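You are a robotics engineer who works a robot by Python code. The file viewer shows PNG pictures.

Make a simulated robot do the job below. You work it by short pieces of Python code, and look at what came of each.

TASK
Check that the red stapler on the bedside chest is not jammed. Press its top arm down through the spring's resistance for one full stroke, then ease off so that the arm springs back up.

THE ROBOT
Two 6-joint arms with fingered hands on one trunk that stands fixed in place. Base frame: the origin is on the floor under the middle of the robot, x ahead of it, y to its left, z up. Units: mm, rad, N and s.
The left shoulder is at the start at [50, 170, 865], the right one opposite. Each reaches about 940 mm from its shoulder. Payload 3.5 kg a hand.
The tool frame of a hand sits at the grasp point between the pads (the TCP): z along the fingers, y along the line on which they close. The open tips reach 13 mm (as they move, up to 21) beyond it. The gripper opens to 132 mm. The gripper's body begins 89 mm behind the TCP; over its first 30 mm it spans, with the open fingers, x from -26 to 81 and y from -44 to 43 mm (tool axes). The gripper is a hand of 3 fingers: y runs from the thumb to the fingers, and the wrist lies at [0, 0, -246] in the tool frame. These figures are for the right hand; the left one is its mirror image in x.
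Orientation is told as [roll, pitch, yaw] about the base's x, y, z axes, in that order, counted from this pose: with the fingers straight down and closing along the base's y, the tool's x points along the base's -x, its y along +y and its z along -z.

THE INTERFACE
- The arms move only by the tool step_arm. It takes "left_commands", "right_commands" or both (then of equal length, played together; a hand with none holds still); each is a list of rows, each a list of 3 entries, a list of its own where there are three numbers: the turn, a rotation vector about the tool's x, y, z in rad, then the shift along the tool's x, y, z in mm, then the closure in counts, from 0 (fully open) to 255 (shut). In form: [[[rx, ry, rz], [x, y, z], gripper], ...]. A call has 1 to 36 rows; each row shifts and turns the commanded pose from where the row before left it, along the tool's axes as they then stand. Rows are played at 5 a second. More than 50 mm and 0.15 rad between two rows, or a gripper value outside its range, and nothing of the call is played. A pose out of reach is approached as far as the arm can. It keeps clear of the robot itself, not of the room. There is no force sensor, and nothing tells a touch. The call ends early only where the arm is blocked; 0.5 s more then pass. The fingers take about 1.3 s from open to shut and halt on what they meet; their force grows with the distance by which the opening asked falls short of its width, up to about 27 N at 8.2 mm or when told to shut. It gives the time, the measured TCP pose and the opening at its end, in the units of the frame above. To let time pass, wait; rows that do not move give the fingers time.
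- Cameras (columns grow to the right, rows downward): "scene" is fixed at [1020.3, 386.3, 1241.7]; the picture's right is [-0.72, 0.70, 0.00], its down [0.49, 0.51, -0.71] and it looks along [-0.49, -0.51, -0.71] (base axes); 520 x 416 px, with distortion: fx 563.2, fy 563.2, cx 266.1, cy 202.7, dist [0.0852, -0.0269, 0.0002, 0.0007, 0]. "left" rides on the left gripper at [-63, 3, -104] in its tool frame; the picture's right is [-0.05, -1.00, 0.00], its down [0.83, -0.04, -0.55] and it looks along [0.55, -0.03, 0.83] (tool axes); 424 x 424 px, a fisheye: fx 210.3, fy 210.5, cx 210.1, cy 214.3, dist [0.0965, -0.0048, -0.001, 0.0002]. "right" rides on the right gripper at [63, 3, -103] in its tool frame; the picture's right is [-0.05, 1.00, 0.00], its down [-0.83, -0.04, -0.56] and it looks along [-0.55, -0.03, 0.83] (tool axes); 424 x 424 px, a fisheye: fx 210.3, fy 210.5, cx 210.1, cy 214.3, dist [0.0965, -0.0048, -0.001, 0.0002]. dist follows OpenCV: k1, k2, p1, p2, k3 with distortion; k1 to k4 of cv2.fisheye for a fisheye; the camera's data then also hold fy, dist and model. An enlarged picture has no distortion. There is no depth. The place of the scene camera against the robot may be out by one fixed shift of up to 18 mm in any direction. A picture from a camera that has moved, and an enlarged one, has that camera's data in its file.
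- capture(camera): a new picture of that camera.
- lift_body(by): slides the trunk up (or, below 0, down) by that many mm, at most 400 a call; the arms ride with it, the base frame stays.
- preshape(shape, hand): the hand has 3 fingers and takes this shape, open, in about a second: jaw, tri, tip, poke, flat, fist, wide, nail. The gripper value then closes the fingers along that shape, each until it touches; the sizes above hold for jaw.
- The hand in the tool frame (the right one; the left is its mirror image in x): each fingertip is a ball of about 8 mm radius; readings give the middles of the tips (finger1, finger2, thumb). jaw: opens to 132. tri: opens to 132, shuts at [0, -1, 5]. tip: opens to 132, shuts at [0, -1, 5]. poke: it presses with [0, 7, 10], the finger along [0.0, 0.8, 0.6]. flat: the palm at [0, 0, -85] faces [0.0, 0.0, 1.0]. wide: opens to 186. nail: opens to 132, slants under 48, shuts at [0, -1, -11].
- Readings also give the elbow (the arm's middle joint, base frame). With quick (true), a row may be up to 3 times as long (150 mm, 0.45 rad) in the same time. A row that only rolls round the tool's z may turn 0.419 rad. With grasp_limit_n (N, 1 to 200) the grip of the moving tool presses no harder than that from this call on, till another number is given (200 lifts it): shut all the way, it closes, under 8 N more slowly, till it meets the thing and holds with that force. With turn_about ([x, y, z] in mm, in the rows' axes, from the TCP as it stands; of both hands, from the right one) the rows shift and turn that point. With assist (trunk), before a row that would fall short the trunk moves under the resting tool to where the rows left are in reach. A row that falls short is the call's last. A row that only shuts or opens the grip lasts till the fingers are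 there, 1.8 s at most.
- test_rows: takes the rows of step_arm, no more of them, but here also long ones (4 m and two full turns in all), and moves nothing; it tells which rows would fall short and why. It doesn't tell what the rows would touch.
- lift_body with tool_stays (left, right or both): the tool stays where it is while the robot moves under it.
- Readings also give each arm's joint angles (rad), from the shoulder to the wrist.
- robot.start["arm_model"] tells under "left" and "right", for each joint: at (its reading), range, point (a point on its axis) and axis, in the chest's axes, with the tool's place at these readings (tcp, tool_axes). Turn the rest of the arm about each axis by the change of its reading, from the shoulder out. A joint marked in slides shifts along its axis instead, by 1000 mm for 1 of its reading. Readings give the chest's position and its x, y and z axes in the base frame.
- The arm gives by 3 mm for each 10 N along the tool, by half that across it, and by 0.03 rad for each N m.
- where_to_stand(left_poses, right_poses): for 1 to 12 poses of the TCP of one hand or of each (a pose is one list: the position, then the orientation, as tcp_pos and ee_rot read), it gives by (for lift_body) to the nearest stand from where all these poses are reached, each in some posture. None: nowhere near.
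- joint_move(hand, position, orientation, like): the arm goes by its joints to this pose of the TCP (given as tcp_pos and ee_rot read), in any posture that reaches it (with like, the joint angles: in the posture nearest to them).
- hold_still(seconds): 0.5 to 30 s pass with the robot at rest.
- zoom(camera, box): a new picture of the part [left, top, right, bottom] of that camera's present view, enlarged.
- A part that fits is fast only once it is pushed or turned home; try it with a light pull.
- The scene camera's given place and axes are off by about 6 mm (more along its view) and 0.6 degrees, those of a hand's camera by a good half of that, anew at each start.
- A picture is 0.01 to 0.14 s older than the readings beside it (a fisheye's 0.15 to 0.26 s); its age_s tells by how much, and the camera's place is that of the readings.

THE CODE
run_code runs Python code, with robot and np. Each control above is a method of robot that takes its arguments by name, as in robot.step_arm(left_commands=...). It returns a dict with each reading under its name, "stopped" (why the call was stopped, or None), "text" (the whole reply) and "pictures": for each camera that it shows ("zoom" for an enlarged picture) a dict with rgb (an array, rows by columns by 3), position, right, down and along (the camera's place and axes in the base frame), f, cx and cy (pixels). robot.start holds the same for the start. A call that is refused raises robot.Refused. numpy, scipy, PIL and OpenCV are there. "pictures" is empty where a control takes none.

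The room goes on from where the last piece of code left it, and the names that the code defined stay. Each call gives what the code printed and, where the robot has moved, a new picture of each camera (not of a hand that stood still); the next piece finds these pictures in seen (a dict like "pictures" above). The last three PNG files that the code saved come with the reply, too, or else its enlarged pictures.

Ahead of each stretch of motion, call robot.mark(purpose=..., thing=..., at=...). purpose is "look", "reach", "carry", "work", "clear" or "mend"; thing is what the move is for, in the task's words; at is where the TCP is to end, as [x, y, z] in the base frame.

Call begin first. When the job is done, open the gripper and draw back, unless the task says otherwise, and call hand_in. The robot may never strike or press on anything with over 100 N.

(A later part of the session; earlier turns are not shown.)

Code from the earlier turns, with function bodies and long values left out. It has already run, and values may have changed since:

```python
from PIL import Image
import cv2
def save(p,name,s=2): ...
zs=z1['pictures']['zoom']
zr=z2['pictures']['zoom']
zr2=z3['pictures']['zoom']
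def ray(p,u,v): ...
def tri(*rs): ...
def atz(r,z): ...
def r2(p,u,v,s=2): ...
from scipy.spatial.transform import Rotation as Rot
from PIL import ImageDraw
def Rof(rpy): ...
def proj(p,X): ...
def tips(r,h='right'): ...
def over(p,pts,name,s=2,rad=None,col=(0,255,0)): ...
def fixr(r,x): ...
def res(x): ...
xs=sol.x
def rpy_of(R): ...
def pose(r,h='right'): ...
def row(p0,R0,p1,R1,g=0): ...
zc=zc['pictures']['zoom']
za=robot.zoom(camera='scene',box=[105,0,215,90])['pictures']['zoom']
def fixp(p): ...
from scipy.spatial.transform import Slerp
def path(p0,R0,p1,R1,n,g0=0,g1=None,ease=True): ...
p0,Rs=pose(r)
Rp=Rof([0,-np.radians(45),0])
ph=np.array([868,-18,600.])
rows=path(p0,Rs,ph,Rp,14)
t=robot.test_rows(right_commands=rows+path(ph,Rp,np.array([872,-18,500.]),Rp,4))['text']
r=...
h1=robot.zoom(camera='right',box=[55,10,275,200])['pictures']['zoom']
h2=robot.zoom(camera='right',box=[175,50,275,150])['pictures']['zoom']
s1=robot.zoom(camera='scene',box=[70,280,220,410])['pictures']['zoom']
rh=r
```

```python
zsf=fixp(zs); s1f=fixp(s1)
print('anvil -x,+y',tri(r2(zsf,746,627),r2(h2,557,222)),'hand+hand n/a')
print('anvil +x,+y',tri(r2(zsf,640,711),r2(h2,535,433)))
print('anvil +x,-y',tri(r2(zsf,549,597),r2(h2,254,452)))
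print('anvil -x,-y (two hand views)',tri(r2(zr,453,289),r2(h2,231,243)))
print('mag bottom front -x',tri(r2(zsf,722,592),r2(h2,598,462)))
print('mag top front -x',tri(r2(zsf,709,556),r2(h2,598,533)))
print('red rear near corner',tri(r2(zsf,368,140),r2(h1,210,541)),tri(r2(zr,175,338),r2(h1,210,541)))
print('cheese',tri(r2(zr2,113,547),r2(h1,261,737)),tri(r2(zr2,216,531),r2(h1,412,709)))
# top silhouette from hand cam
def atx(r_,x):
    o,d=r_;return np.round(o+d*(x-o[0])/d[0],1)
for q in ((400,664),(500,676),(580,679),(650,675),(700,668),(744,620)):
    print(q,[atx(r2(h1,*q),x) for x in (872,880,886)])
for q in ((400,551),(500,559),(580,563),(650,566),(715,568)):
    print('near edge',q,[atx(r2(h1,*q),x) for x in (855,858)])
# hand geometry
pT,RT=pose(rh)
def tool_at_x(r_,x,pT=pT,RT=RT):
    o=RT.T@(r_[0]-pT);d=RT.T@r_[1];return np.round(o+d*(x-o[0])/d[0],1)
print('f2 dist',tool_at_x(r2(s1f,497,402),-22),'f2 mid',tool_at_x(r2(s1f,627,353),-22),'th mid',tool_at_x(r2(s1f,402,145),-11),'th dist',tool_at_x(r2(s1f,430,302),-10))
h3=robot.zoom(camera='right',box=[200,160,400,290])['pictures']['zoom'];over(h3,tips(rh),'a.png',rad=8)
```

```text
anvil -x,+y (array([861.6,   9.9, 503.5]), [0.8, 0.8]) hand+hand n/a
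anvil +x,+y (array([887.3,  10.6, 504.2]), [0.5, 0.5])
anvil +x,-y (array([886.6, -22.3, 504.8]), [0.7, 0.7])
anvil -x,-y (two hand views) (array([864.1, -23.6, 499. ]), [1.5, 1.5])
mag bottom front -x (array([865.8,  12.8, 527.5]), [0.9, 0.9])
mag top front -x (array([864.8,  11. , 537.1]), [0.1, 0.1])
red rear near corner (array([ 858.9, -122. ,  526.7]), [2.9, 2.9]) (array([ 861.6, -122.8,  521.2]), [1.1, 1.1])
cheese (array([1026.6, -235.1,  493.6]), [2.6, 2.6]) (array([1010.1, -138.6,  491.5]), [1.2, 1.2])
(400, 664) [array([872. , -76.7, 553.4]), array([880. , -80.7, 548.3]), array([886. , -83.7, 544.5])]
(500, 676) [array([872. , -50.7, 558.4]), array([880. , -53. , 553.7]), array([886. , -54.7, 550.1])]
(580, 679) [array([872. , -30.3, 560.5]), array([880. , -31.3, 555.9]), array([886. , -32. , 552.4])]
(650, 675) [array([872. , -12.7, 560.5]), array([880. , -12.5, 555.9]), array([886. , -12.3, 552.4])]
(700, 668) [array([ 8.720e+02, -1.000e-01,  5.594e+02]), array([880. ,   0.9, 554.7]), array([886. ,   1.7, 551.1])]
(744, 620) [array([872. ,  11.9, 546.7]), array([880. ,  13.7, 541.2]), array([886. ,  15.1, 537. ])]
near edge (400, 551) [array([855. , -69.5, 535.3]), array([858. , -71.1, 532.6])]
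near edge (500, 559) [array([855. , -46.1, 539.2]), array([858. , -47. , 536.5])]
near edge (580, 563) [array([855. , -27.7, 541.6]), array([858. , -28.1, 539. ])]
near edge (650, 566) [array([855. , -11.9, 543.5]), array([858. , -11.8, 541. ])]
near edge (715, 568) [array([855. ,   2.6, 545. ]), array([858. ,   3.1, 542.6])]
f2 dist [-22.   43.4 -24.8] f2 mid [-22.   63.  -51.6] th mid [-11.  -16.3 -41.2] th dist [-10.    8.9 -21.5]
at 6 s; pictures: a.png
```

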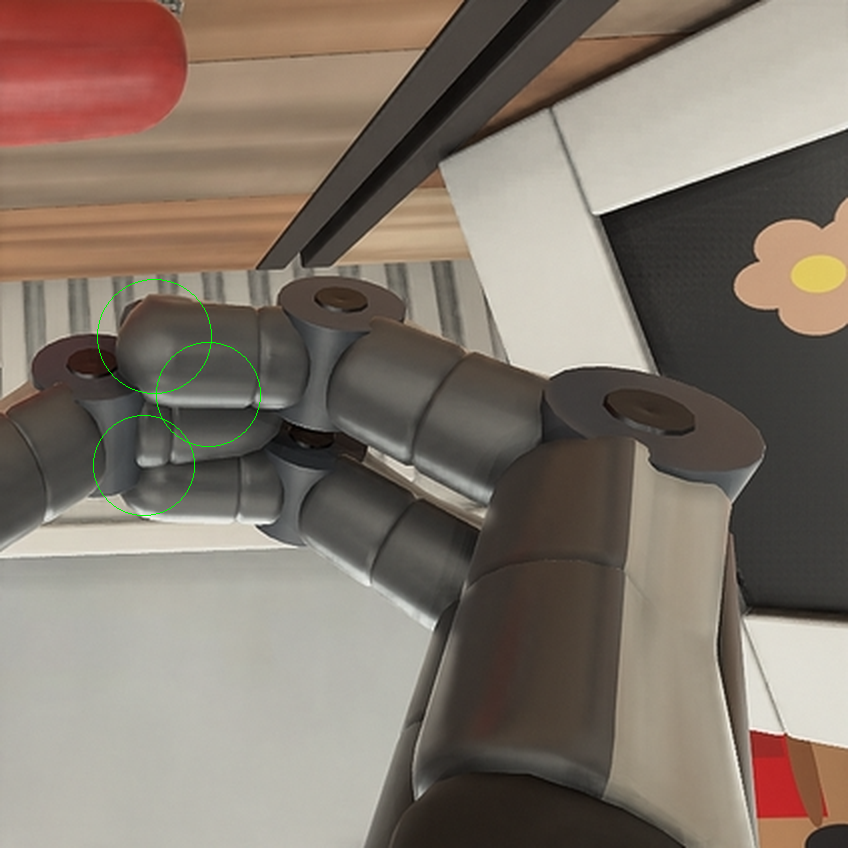

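```python
print('f1 dist',[tool_at_x(r2(h3,342,298),x) for x in (20,22)],'f1 mid',[tool_at_x(r2(h3,650,408),x) for x in (21,23)])
Kn=np.array([12,41,-21.]); Tp=np.array(rh['right_fingertips'][0])
for tdeg,yaw in ((50,0),(55,0),(55,0.1)):
    R1=Rot.from_euler('x',-np.radians(7)).as_matrix()@Rof([0,-np.radians(tdeg),yaw])
    p1=np.array([874.5,-9,556+8+8])-R1@Kn
    print(tdeg,yaw,'tcp',p1.round(1),'tip',(p1+R1@Tp).round(1),'thumb',(p1+R1@np.array(rh['right_fingertips'][2])).round(1),'cam corners',(p1+R1@np.array([81,20,-89])).round(1),rpy_of(R1).round(3))
    p2=p1+np.array([6,6,-45])
    print(np.linalg.norm(p2-246*R1[:,2]-np.array([50.6,-170,865])))
    print(robot.test_rows(right_commands=path(ph,Rp,p1,R1,6)+path(p1,R1,p2,R1,5))['text'])
```

```text
f1 dist [array([ 20. ,  40.6, -25.1]), array([ 22. ,  38.8, -28.8])] f1 mid [array([ 21. ,  59.4, -51.4]), array([ 23. ,  56.7, -53.9])]
50 0 tcp [898.3 -50.2 572.7] tip [875.3 -32.1 573.8] thumb [885.1 -22.  580.4] cam corners [778.1 -31.  565.5] [-0.189 -0.864  0.144]
704.3586195095124
right hand would fall short: row 10 (row 10: joint 3 at its end (1 is at the shoulder); short by 9.0 mm and 0.0 rad; the last pose is in reach with the trunk moved by -50.0 mm; with assist the robot looks for a place from which the rows are in reach)
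right fingertips at the last pose, as now bent (base frame): [[881.0, -28.0, 530.0], [896.0, -25.0, 549.0], [891.0, -18.0, 536.0]]
55 0 tcp [898.6 -50.  574.8] tip [875.4 -32.  573.8] thumb [884.5 -21.9 581.3] cam corners [779.2 -32.  557.2] [-0.211 -0.949  0.172]
695.9326630513746
every row is in reach
right fingertips at the last pose, as now bent (base frame): [[881.0, -27.0, 530.0], [895.0, -25.0, 550.0], [890.0, -18.0, 537.0]]
55 0.1 tcp [902.6 -47.4 574.5] tip [877.7 -31.8 573.8] thumb [885.8 -20.8 581.2] cam corners [781.8 -41.3 558.3] [-0.206 -0.937  0.268]
696.6640443748248
every row is in reach
right fingertips at the last pose, as now bent (base frame): [[883.0, -28.0, 530.0], [897.0, -24.0, 549.0], [892.0, -17.0, 537.0]]
at 6 s; pictures: scene
```

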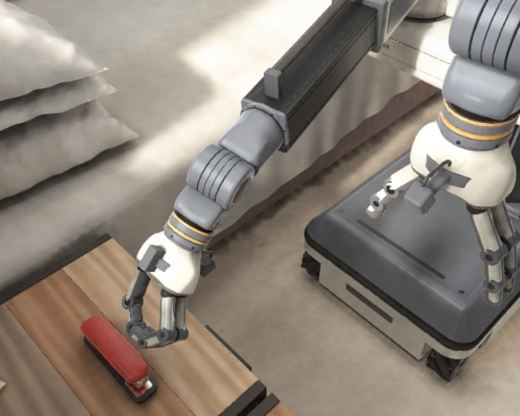

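```python
Kn=np.array([12,41,-24.])
R1=Rot.from_euler('x',-np.radians(8)).as_matrix()@Rof([0,-np.radians(57),0])
p1=np.array([874.0,-8,556+8+8])-R1@Kn
print(p1,p1+R1@Tp)
rows=path(ph,Rp,p1,R1,6)
t=robot.test_rows(right_commands=rows+path(p1,R1,p1+np.array([6,6,-48]),R1,5))['text'];print(t)
if t.startswith('every row'):
    robot.mark(purpose='reach',thing='top arm of the red stapler',at=p1.tolist())
    r=robot.step_arm(right_commands=rows);print(r['text']);print(tips(r))
    pc,Rc=p1.copy(),R1.copy()
    g0=robot.zoom(camera='right',box=[90,100,350,330])['pictures']['zoom']
    s2=robot.zoom(camera='scene',box=[70,290,200,410])['pictures']['zoom']
    Image.fromarray(g0['rgb'][::-1,::-1]).resize((848,848),Image.LANCZOS).save('a.png');over(fixp(s2),tips(r),'b.png',rad=8)
```

```text
[900.66376205 -49.0195247  574.72807385] [877.44289173 -31.23614465 572.64658985]
every row is in reach
right fingertips at the last pose, as now bent (base frame): [[883.0, -27.0, 526.0], [896.0, -24.0, 546.0], [892.0, -17.0, 533.0]]
clock: 7.3
left_tcp_pos: [625.4, 241.8, 805.7]
left_ee_rot: [-0.002, 0.002, -0.001]
left_gripper_width: 131.7
left_shape: jaw
left_fingertips: [[-12.0, 73.8, 4.4], [12.2, 73.9, 5.0], [0.3, -75.0, 3.9]]
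left_joint angles: [0.122, 1.885, 0.0, 0.188, 0.0, -1.887, 1.447]
left_elbow: [529.7, 225.9, 1023.9]
right_tcp_pos: [900.5, -50.1, 574.3]
right_ee_rot: [-0.257, -0.979, 0.213]
right_gripper_width: 0.1
right_shape: poke
right_fingertips: [[12.3, 17.9, -19.7], [-11.2, 17.2, -20.1], [0.0, 27.1, -17.2]]
right_joint angles: [-0.213, 1.34, 0.0, 0.255, -0.637, -0.438, -0.981]
right_elbow: [599.6, -48.8, 732.2]
right joints allow a turn about the tool's z of: [4.014, -1.92]
trunk travel left (down, up): [-350.0, 360.0]
chest position: [1.5, -0.2, 864.2]
chest axes: [[1.0, 0.0, -0.0012], [0.0, 1.0, -0.0002], [0.0012, 0.0002, 1.0]]
[[877.31055856 -32.27991456 572.1823691 ]
 [889.78731236 -30.17007321 592.00102658]
 [886.12874743 -21.91927949 579.73728711]]
at 7 s; pictures: scene, right, a.png, b.png
```

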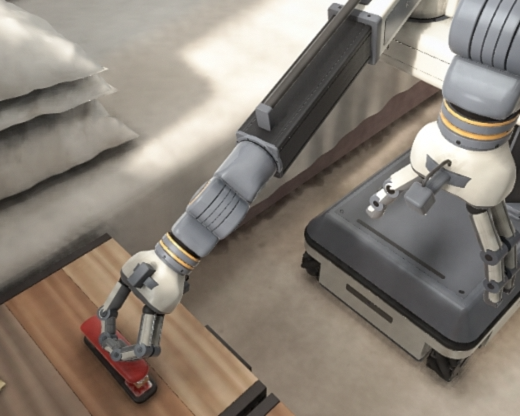

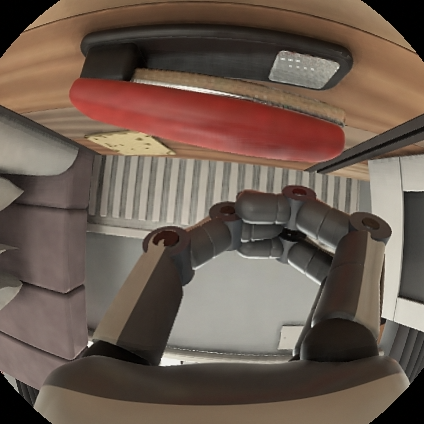

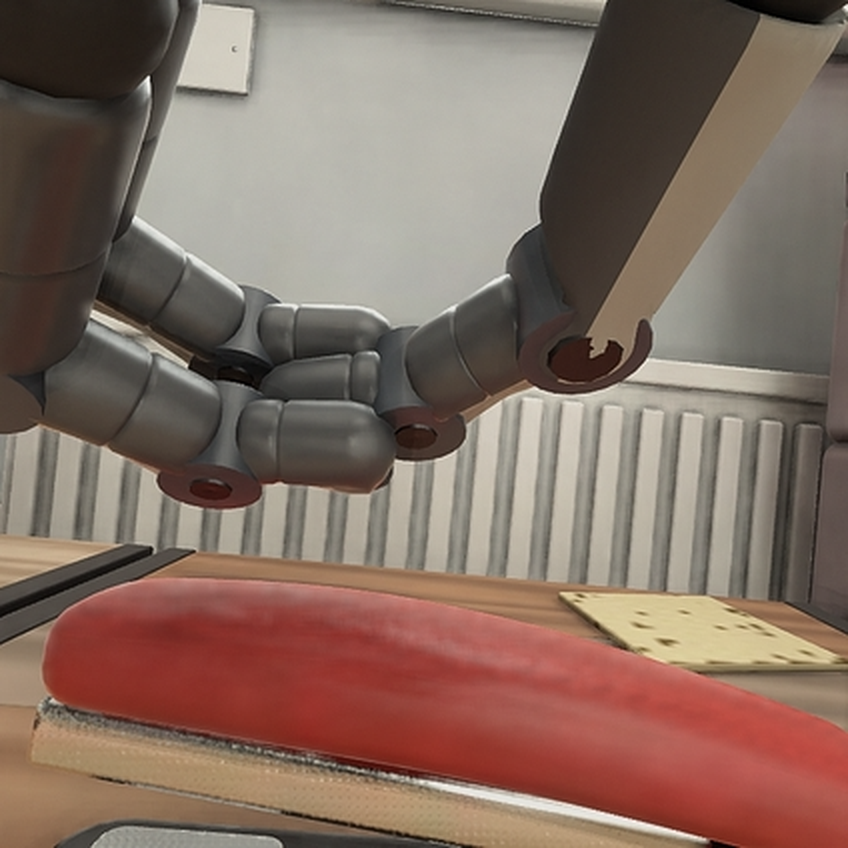

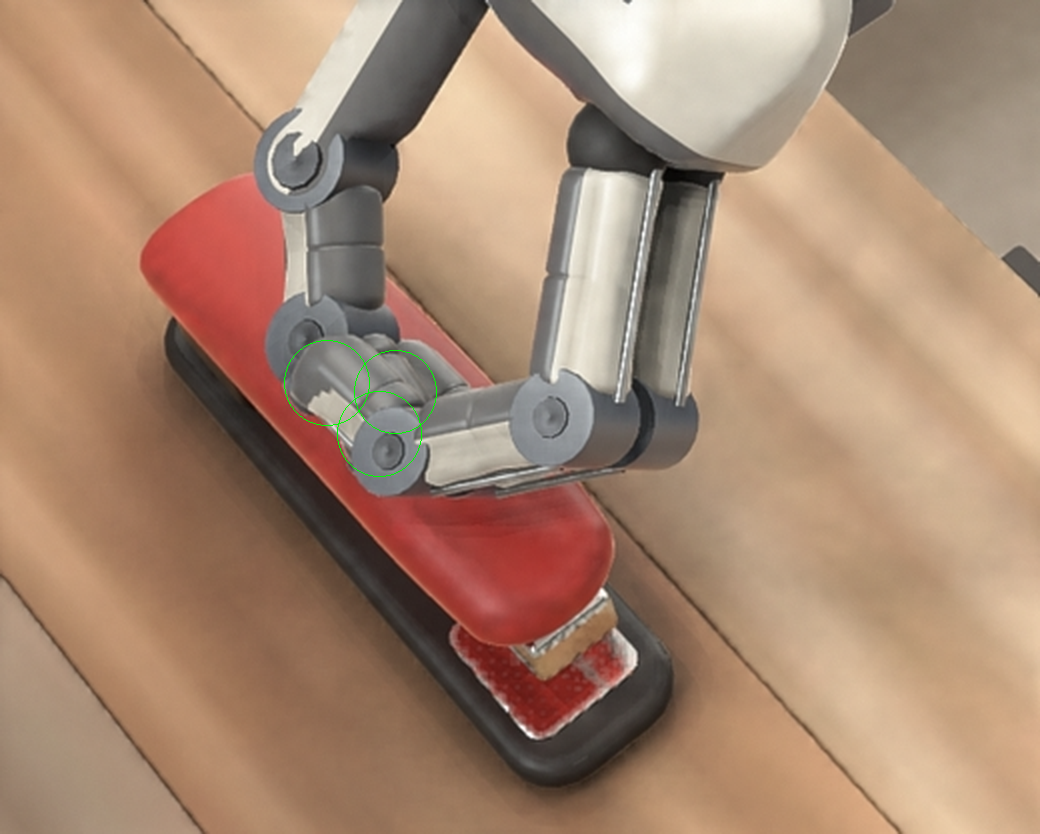

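```python
rpre=r; Fpre=seen['right']
def rectify(p,name,ctr=(874,-50,525),f=900,W=1100,H=560):
    # upright view of the plane x=ctr[0], 6 px per mm, +y to the left
    yy,zz=np.meshgrid(ctr[1]+(W/2-np.arange(W))/6.,ctr[2]+(H/2-np.arange(H))/6.)
    P=np.stack([np.full(yy.size,ctr[0],float),yy.ravel(),zz.ravel()],1)
    uv=proj(p,P).reshape(H,W,2).astype(np.float32)
    im=Image.fromarray(cv2.remap(p['rgb'],uv[...,0],uv[...,1],cv2.INTER_CUBIC));d=ImageDraw.Draw(im)
    for z in range(490,575,10):
        v=H/2-(z-ctr[2])*6;d.line([0,v,25,v],fill=(0,255,0));d.text((28,v-5),str(z),fill=(0,255,0))
    for y in range(-130,40,10):
        u=W/2-(y-ctr[1])*6;d.line([u,0,u,15],fill=(0,255,0));d.text((u-8,17),str(y),fill=(0,255,0))
    im.save(name)
rectify(Fpre,'a.png',ctr=(865,-50,525))
g1=robot.zoom(camera='right',box=[255,35,365,165])['pictures']['zoom'];save(g1,'b.png')
```

```text
at 7 s; pictures: a.png, b.png
```

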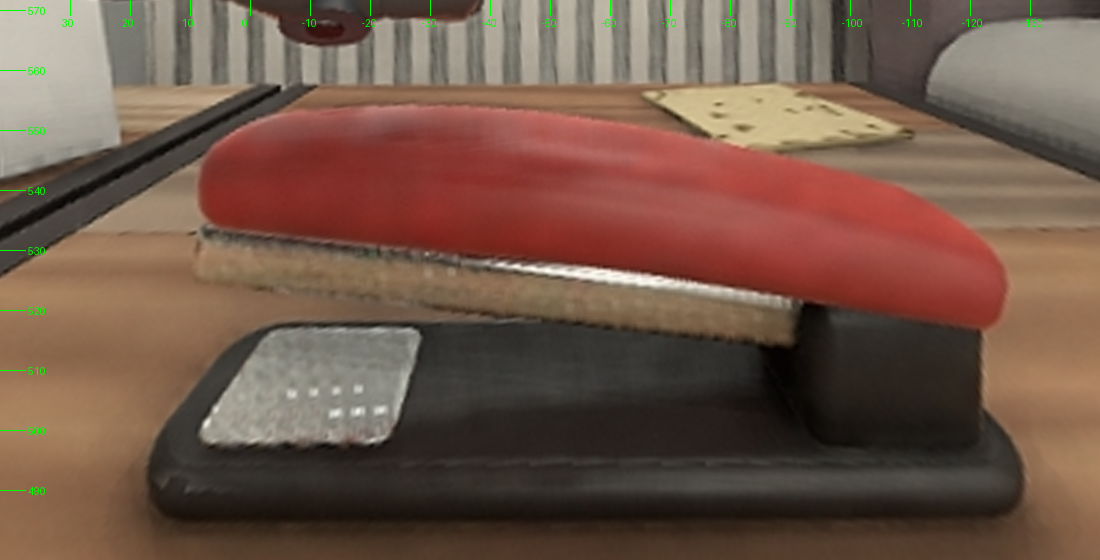

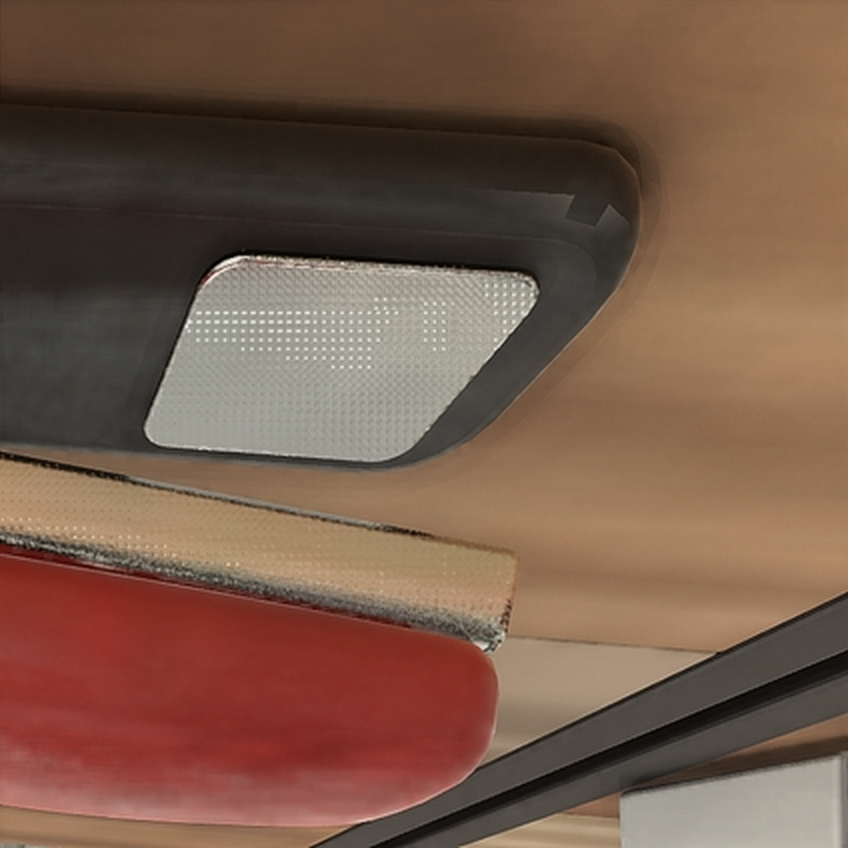

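```python
print('anvil -x,+y',tri(r2(g1,553,273),r2(h2,560,220)))
print('anvil -x,-y',tri(r2(g1,213,253),r2(h2,230,241)))
print('anvil +x,+y',tri(r2(g1,399,463),r2(h2,534,433)))
print('anvil +x,-y',tri(r2(g1,139,446),r2(h2,253,452)))
print('mag',tri(r2(g1,517,551),r2(h2,599,462)),tri(r2(g1,517,551),r2(h2,599,462),r2(zsf,722,592)))
```

```text
anvil -x,+y (array([867.9,  11.2, 495.9]), [0.7, 0.7])
anvil -x,-y (array([865.8, -23.3, 498.1]), [0.6, 0.6])
anvil +x,+y (array([895.8,  12.1, 495.7]), [0.8, 0.8])
anvil +x,-y (array([894.2, -23. , 497.3]), [0.8, 0.8])
mag (array([873.9,  14.5, 520. ]), [0.8, 0.8]) (array([866.2,  11.7, 525.3]), [2.0, 2.0, 1.5])
at 7 s; pictures: none, as the robot has not moved
```

```python
def report(r,tag=''):
    p,R=pose(r);p0_,R0_=pose(rpre)
    e=(p-pc)-(p0_-p1); et=Rc.T@e
    F=Rc@(et/np.array([.15,.15,.3]))
    print('stopped',r['stopped'],'tcp',p,'give',e.round(1),'force est',F.round(1),'rot',Rot.from_matrix(R@R0_.T).as_rotvec().round(3),'tips',r['right_fingertips'],'joints',r['right_joint angles'],'chest',r['chest position'])
def views():
    F=robot.capture(camera='right')['pictures']['right'];rectify(F,'a.png',ctr=(865,-50,525))
    s=robot.zoom(camera='scene',box=[70,295,190,415])['pictures']['zoom'];save(s,'b.png');return F,s
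pa=p1+np.array([0,0,-10.]);pb=p1+np.array([1,5,-33.])
rows=path(p1,R1,pa,R1,2,ease=False)+path(pa,R1,pb,R1,5,ease=False)
robot.mark(purpose='work',thing='top arm of the red stapler',at=pb.tolist())
r=robot.step_arm(right_commands=rows);pc=pb.copy();report(r)
F1,sA=views()
```

```text
stopped None tcp [900.3 -45.9 544.5] give [-1.2 -0.8  3.2] force est [-0.5 -6.  16.5] rot [0.003 0.002 0.001] tips [[12.6, 18.1, -21.4], [-12.3, 17.4, -21.8], [-0.3, 28.0, -18.3]] joints [-0.218, 1.297, 0.0, 0.265, -0.702, -0.408, -0.906] chest [1.2, -0.2, 864.3]
at 9 s; pictures: scene, right, a.png, b.png
```

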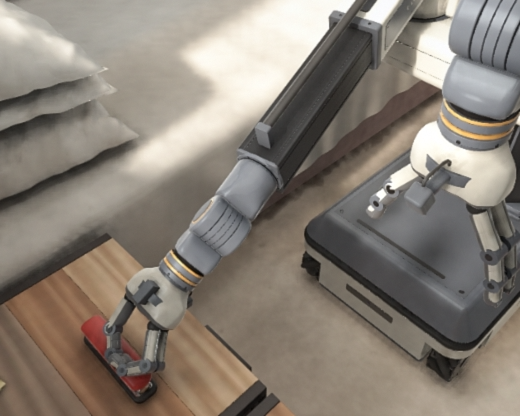

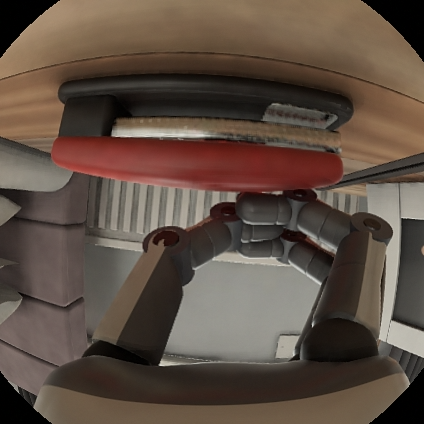

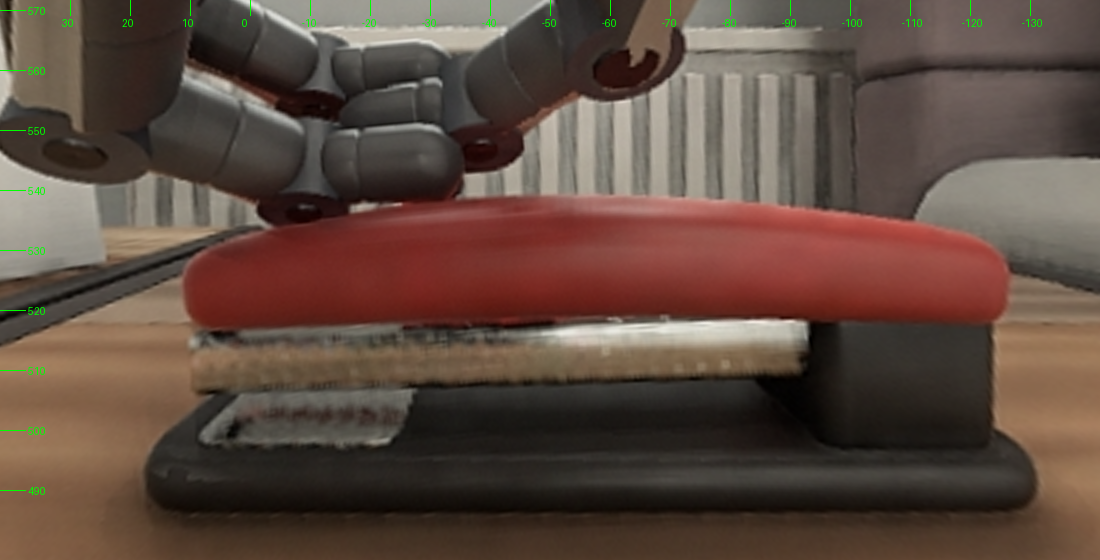

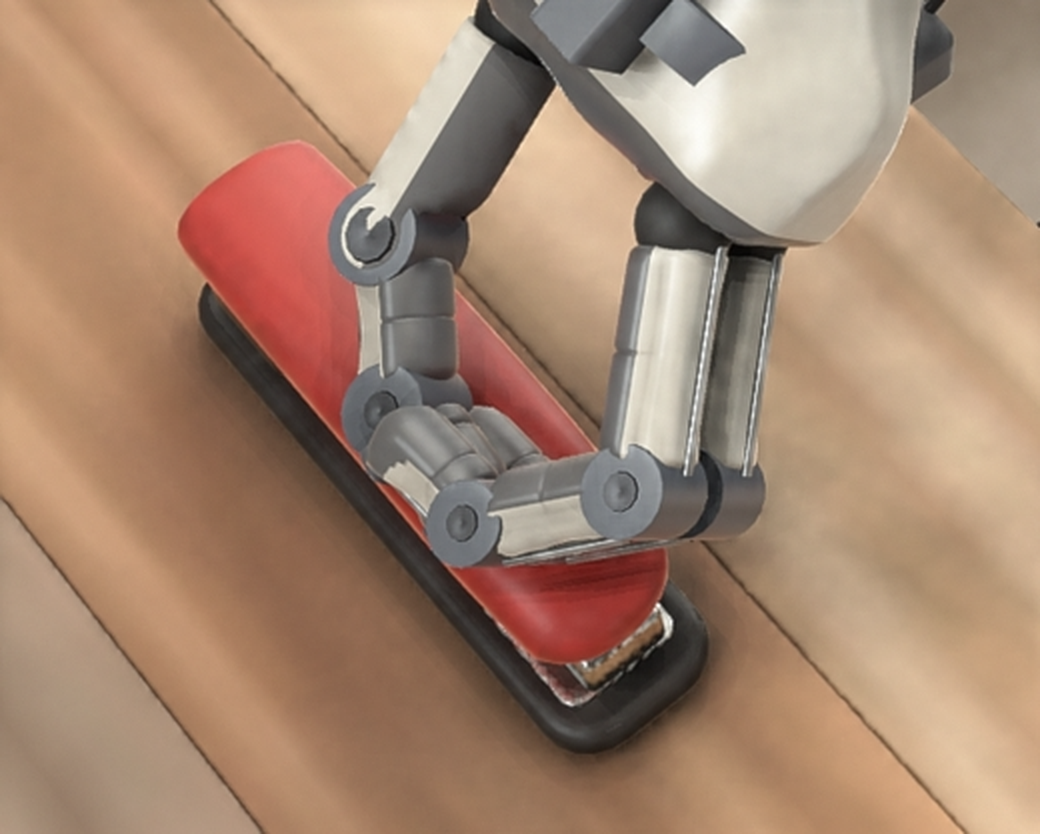

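```python
pn=pc+np.array([1.5,1.0,-9.5])
robot.mark(purpose='work',thing='top arm of the red stapler',at=pn.tolist())
r=robot.step_arm(right_commands=path(pc,R1,pn,R1,3,ease=False));pc=pn.copy();report(r)
F2,sB=views()
g=robot.zoom(camera='right',box=[255,80,365,190])['pictures']['zoom'];Image.fromarray(g['rgb'][::-1,::-1]).resize((848,848),Image.LANCZOS).save('c.png')
```

```text
stopped None tcp [902.1 -45.  543. ] give [-0.9 -0.9 11.2] force est [12.8 -7.7 62.6] rot [0.009 0.002 0.001] tips [[12.6, 18.1, -21.4], [-12.3, 17.4, -21.8], [-0.3, 28.0, -18.3]] joints [-0.216, 1.293, 0.0, 0.269, -0.688, -0.401, -0.915] chest [-0.6, 0.7, 865.6]
at 10 s; pictures: scene, a.png, b.png, c.png
```

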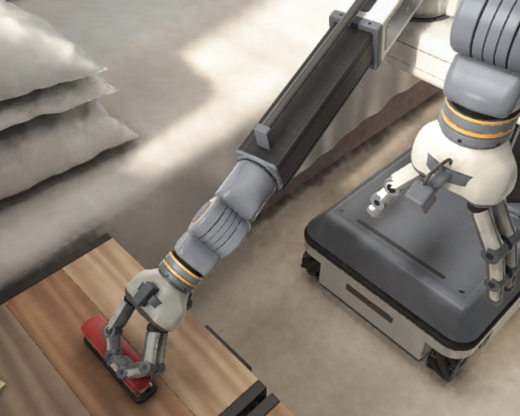

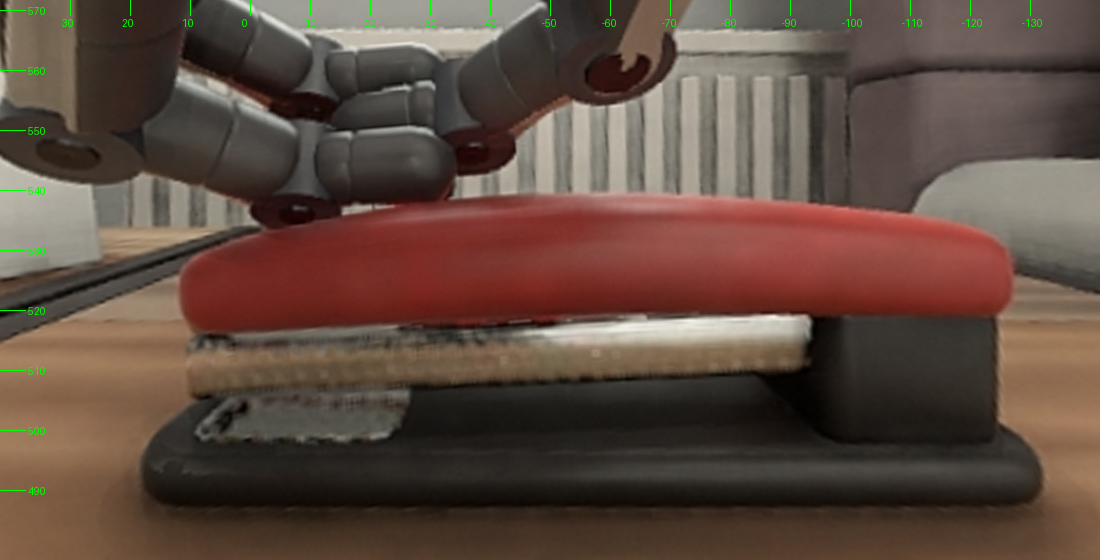

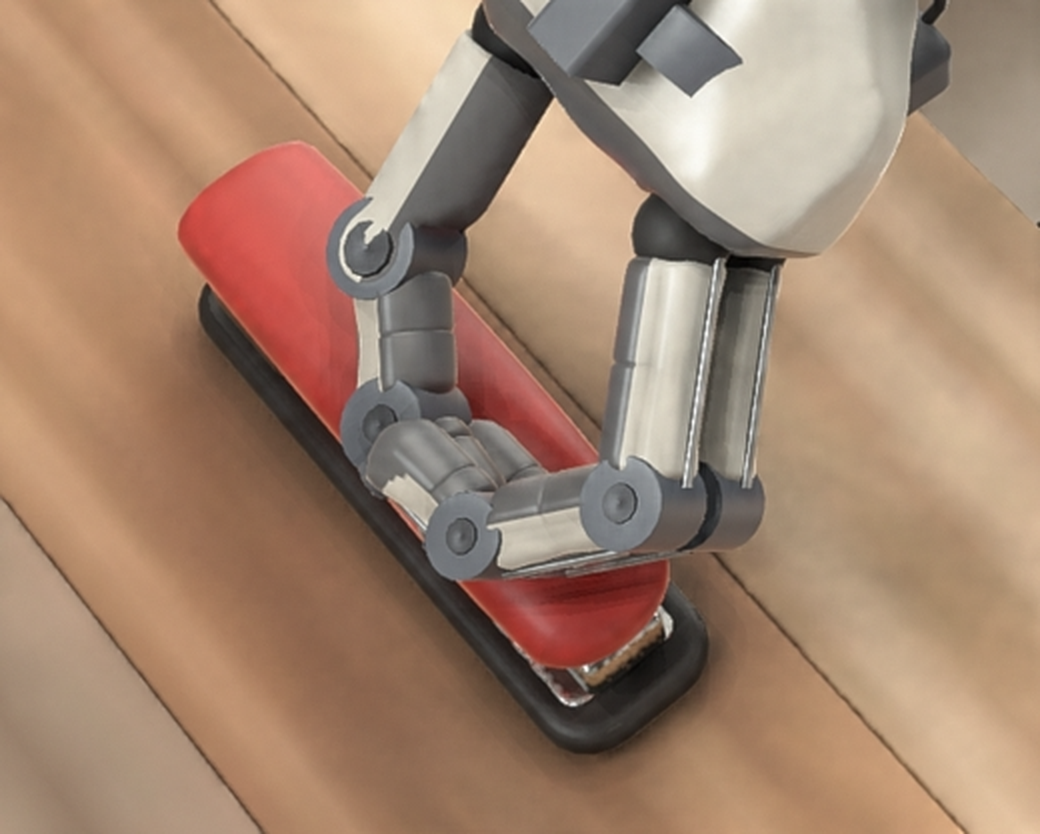

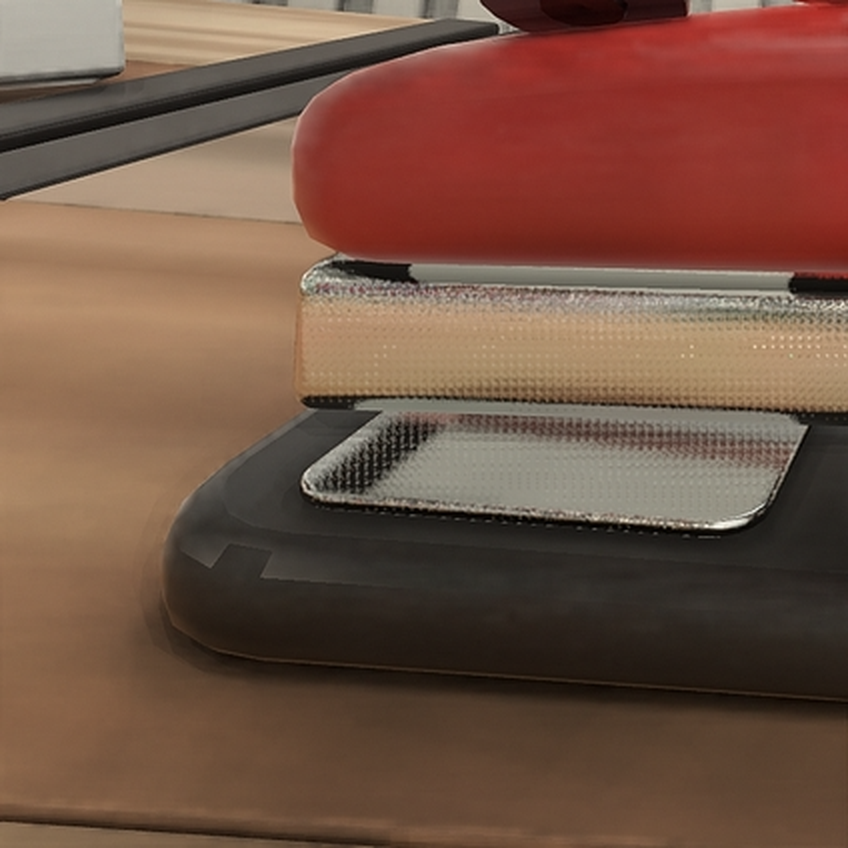

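```python
print(r['text'])
rB=r
def hi():
    return (robot.zoom(camera='scene',box=[100,345,180,410])['pictures']['zoom'],
            robot.zoom(camera='right',box=[280,90,355,165])['pictures']['zoom'],
            robot.zoom(camera='right',box=[45,70,200,190])['pictures']['zoom'])
HB=hi()
save(HB[0],'a.png')
Image.fromarray(HB[1]['rgb'][::-1,::-1]).resize((848,848),Image.LANCZOS).save('b.png')
Image.fromarray(HB[2]['rgb'][::-1,::-1]).resize((848,848),Image.LANCZOS).save('c.png')
```

```text
clock: 10.2
left_tcp_pos: [622.5, 240.8, 806.2]
left_ee_rot: [-0.002, 0.0, -0.001]
left_gripper_width: 131.7
left_shape: jaw
left_fingertips: [[-12.0, 73.8, 4.4], [12.2, 73.9, 5.0], [0.3, -75.0, 3.9]]
left_joint angles: [0.124, 1.883, 0.0, 0.188, 0.0, -1.885, 1.447]
left_elbow: [529.7, 225.9, 1023.9]
right_tcp_pos: [902.1, -45.0, 543.0]
right_ee_rot: [-0.241, -0.979, 0.201]
right_gripper_width: 0.1
right_shape: poke
right_fingertips: [[12.6, 18.1, -21.4], [-12.3, 17.4, -21.8], [-0.3, 28.0, -18.3]]
right_joint angles: [-0.216, 1.293, 0.0, 0.269, -0.688, -0.401, -0.915]
right_elbow: [603.0, -47.6, 702.9]
right joints allow a turn about the tool's z of: [3.84, -2.094]
trunk travel left (down, up): [-350.0, 360.0]
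chest position: [-0.6, 0.7, 865.6]
chest axes: [[1.0, -0.0001, 0.0006], [0.0001, 1.0, -0.0002], [-0.0006, 0.0002, 1.0]]
at 10 s; pictures: a.png, b.png, c.png
```

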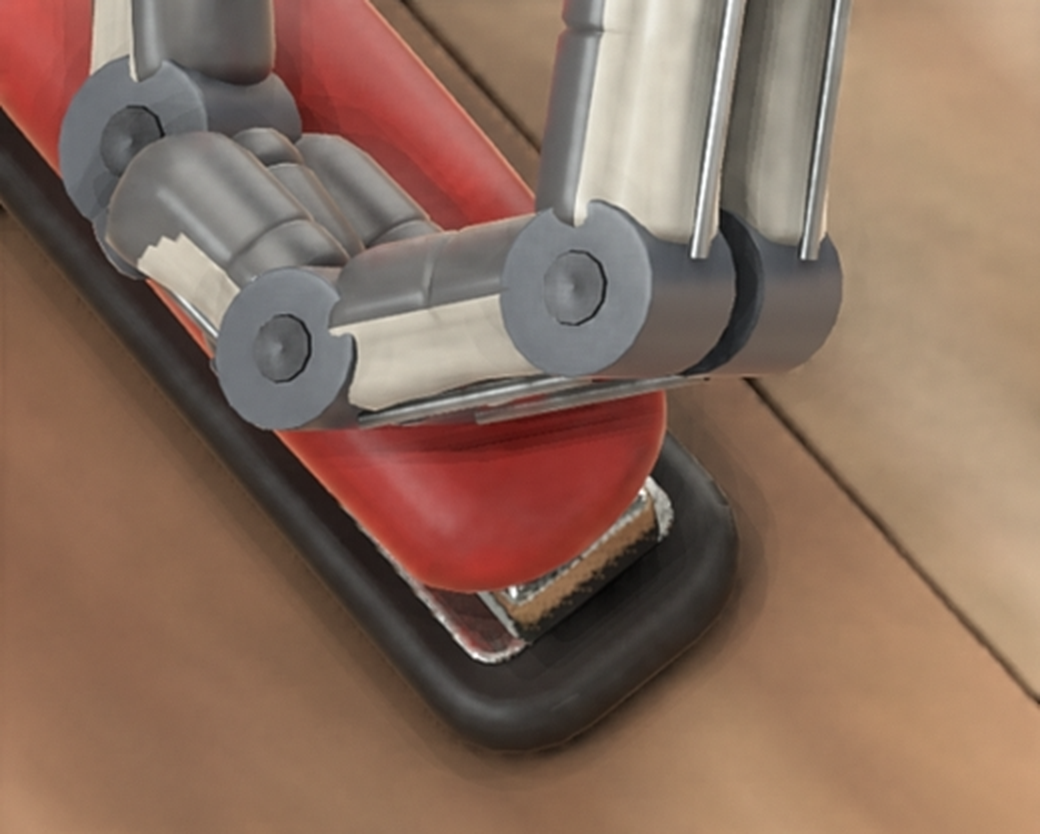

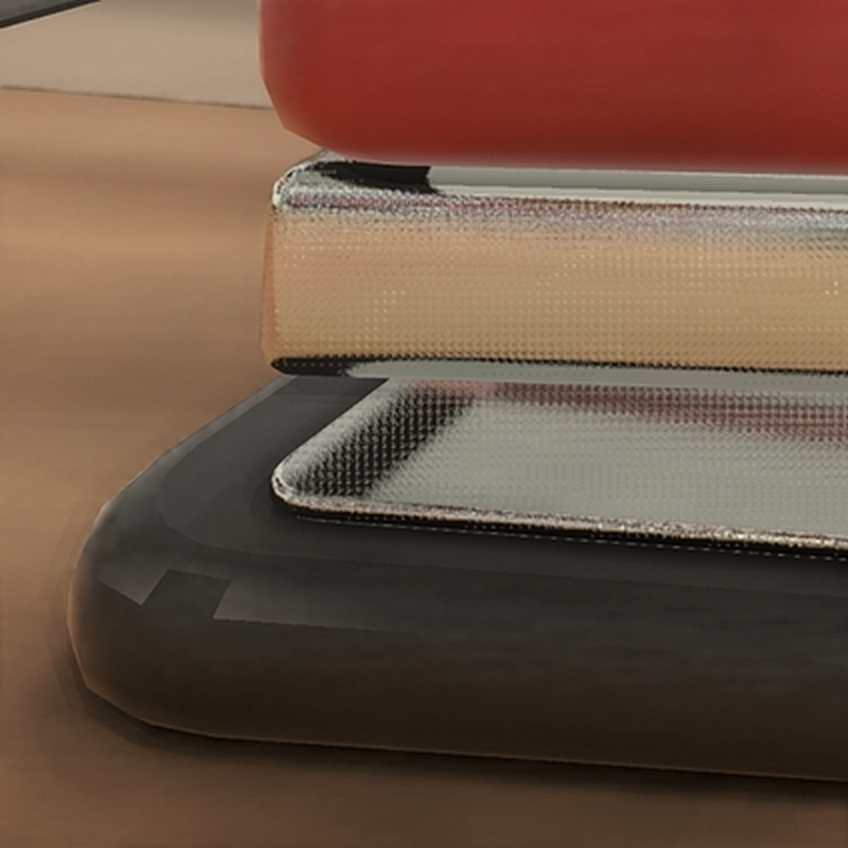

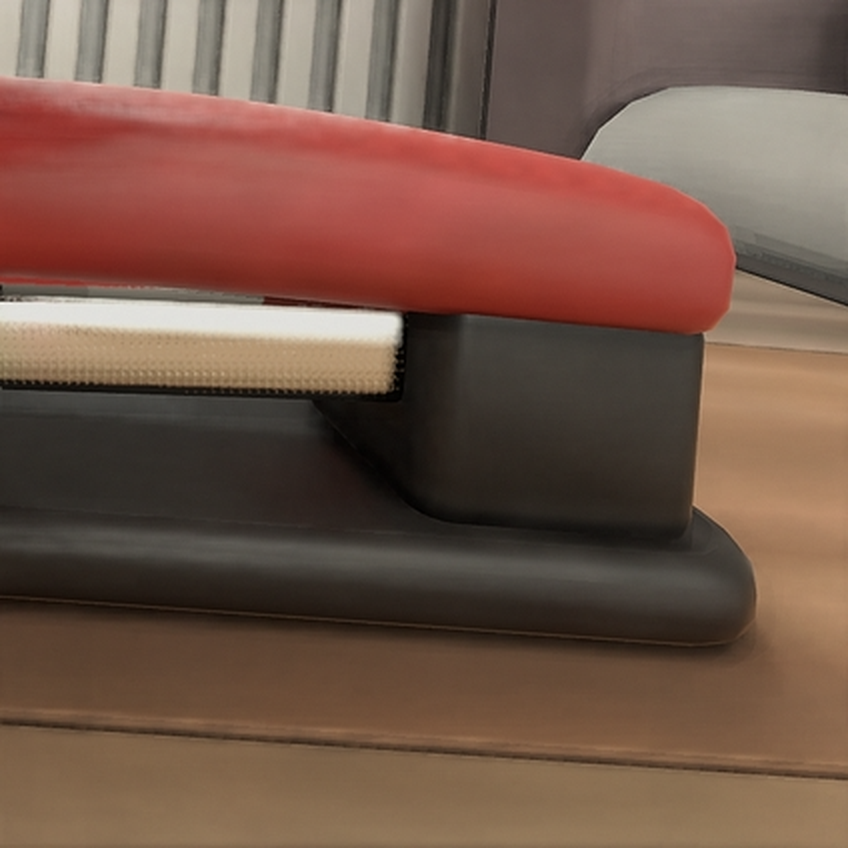

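```python
pn=pc+np.array([-1.0,-0.3,5.0])
robot.mark(purpose='work',thing='top arm of the red stapler',at=pn.tolist())
r=robot.step_arm(right_commands=path(pc,R1,pn,R1,2,ease=False));pc=pn.copy();report(r);print(r['chest axes'])
rC=r;HC=hi();sC=robot.zoom(camera='scene',box=[70,295,190,415])['pictures']['zoom']
def nose(s):
    a=s['rgb'].astype(float);red=a[...,0]-(a[...,1]+a[...,2])/2
    out=[]
    for u in (270,280,290,300):
        col=red[300:350,u-2:u+3].mean(1);hi_=col[:5].mean()
        thr=hi_*0.55;i=np.argmax(col<thr);out.append(round(300+i-1+(col[i-1]-thr)/(col[i-1]-col[i]),2))
    return out
print(nose(sA),nose(sB),nose(sC))
save(HC[0],'a.png');Image.fromarray(HC[1]['rgb'][::-1,::-1]).resize((848,848),Image.LANCZOS).save('b.png')
```

```text
stopped None tcp [901.9 -45.  543.1] give [-0.1 -0.6  6.3] force est [ 8.9 -4.9 35.8] rot [0.009 0.004 0.002] tips [[12.6, 18.1, -21.4], [-12.3, 17.4, -21.8], [-0.3, 28.0, -18.3]] joints [-0.216, 1.295, 0.0, 0.269, -0.688, -0.405, -0.915] chest [0.8, 0.3, 864.3]
[[1.0, 0.0001, -0.0001], [-0.0001, 1.0, -0.0003], [0.0001, 0.0003, 1.0]]
[np.float64(330.36), np.float64(331.47), np.float64(330.11), np.float64(326.92)] [np.float64(332.49), np.float64(334.1), np.float64(332.76), np.float64(329.56)] [np.float64(332.4), np.float64(333.87), np.float64(332.59), np.float64(329.42)]
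at 11 s; pictures: scene, a.png, b.png
```

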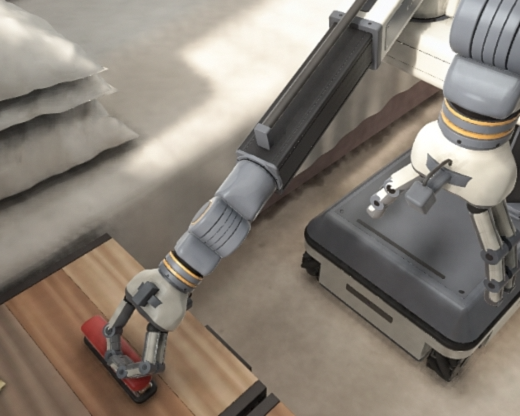

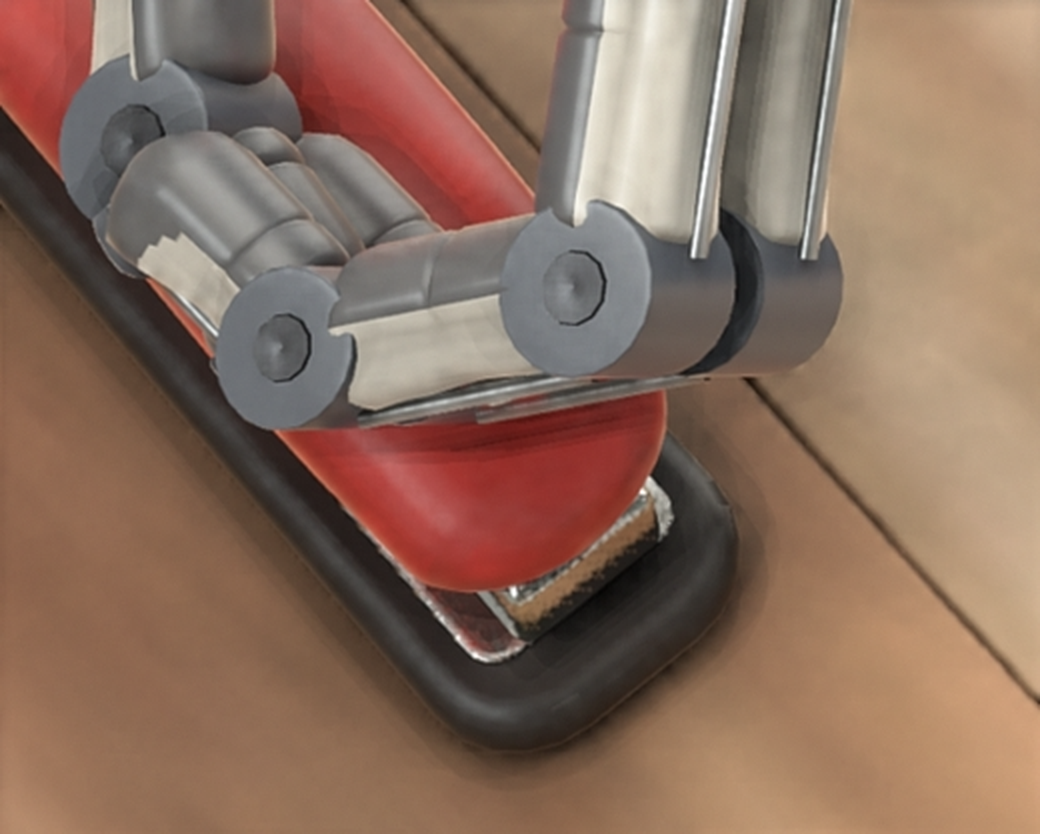

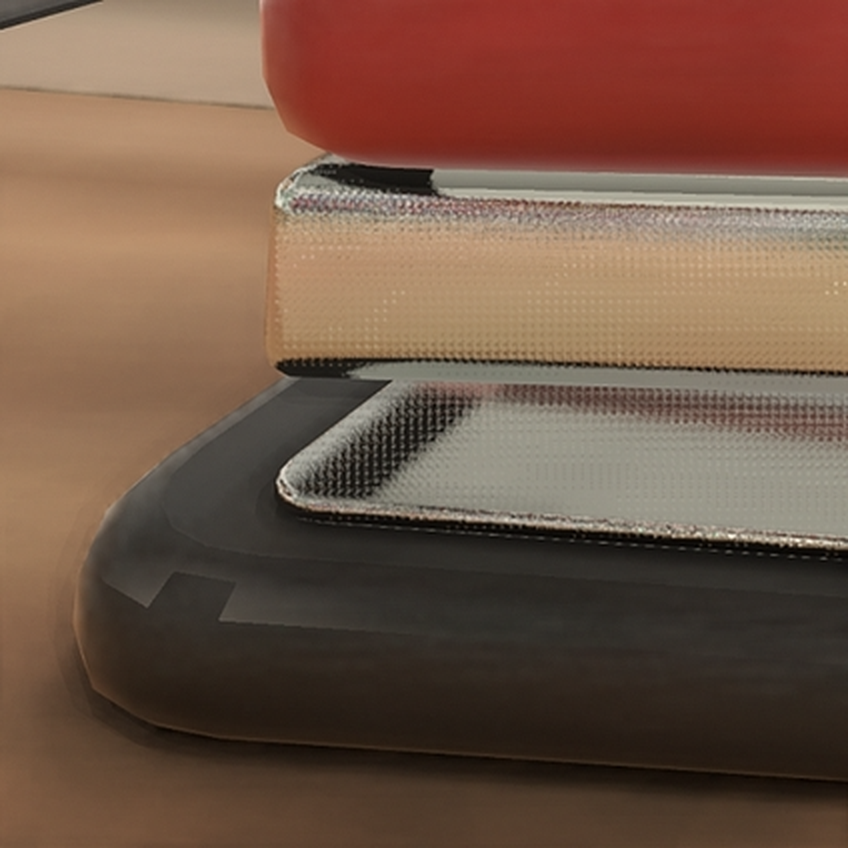

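```python
pu=p1+np.array([0,0,-2.])
pe=np.array([835,-65,665.])
rows=path(pc,R1,pu,R1,6,ease=False)
# flow on, first upward and then back toward the robot
c1=pu+np.array([0,0,55.]);pp=pu
for u in (0.12,0.3,0.52,0.74,0.91,1.0):
    q=(1-u)**2*pu+2*u*(1-u)*c1+u*u*pe;rows.append(row(pp,R1,q,R1));pp=q
t=robot.test_rows(right_commands=rows)['text'];print(t)
if t.startswith('every row'):
    robot.mark(purpose='clear',thing='top arm of the red stapler',at=pe.tolist())
    r=robot.step_arm(right_commands=rows);pc=pe.copy();print(r['stopped'],r['right_tcp_pos'])
    sE=robot.zoom(camera='scene',box=[60,295,180,415])['pictures']['zoom']
    Image.fromarray(np.hstack([zs['rgb'],sE['rgb']])).save('a.png')
    def mask(s):
        a=s['rgb'].astype(float);return (a[...,0]>1.55*a[...,1])&(a[...,0]>1.55*a[...,2])&(a[...,0]>140)&(abs(a[...,1]-a[...,2])<15)
    for s in (zs,sE):
        m=mask(s);v,u=np.nonzero(m);print(m.sum(),u.mean().round(1),v.mean().round(1))
```

```text
every row is in reach
right fingertips at the last pose, as now bent (base frame): [[811.0, -49.0, 665.0], [824.0, -46.0, 685.0], [820.0, -38.0, 672.0]]
None [834.4, -69.1, 664.3]
24226 243.9 188.2
24319 244.6 189.1
at 14 s; pictures: scene, right, a.png
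```

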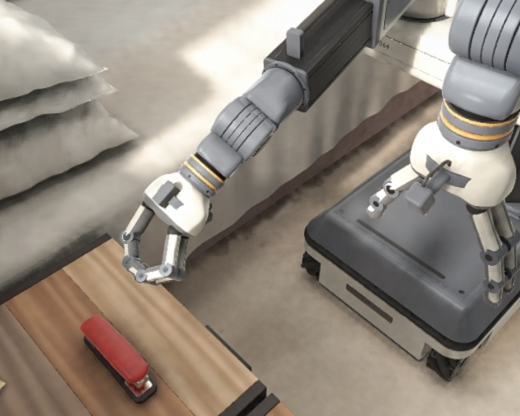

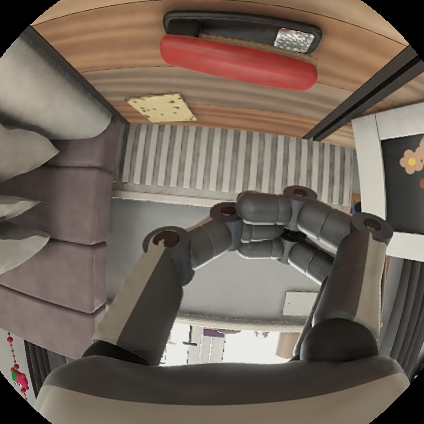

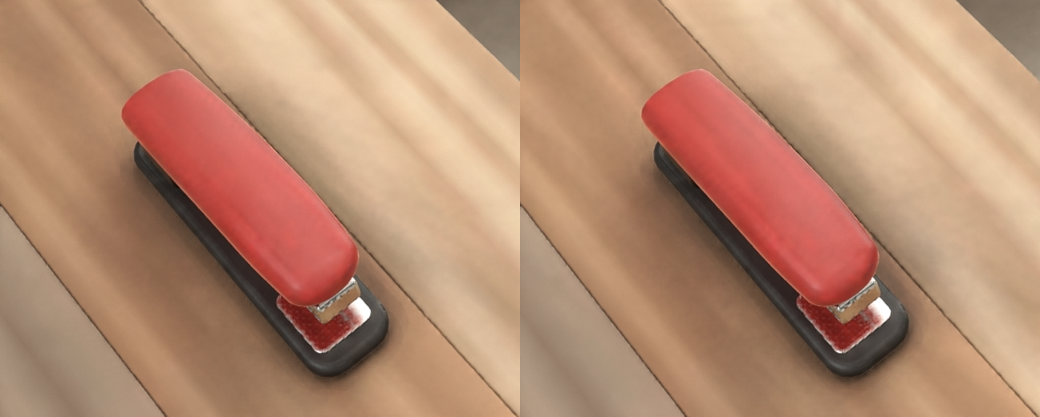

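```python
robot.mark(purpose='clear',thing='red stapler',at=pe.tolist())
r=robot.preshape(shape='jaw',hand='right');print(r['stopped'],r['right_gripper_width'],r['right_tcp_pos'],tips(r).round(0))
```

```text
None 129.9 [834.8, -69.0, 664.2] [[ 834.    1.  640.]
 [ 847.    3.  661.]
 [ 840. -139.  671.]]
at 15 s; pictures: scene, right
```

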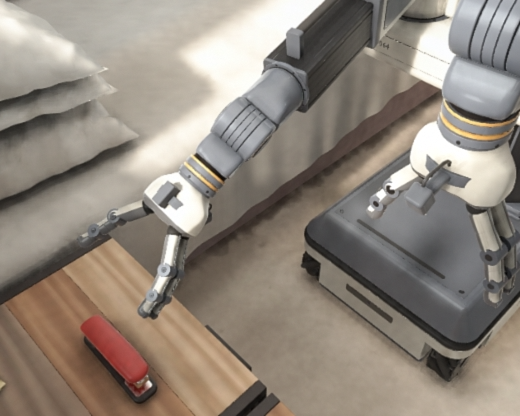

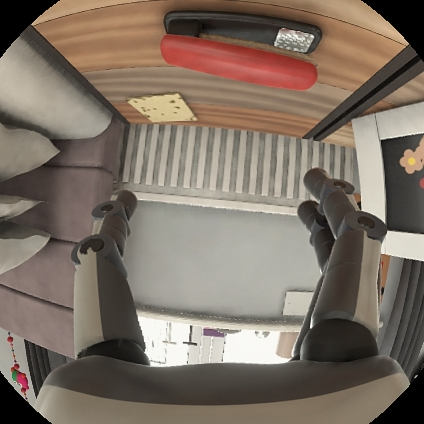

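Request:
hand_in()

```text
Handed in.
```

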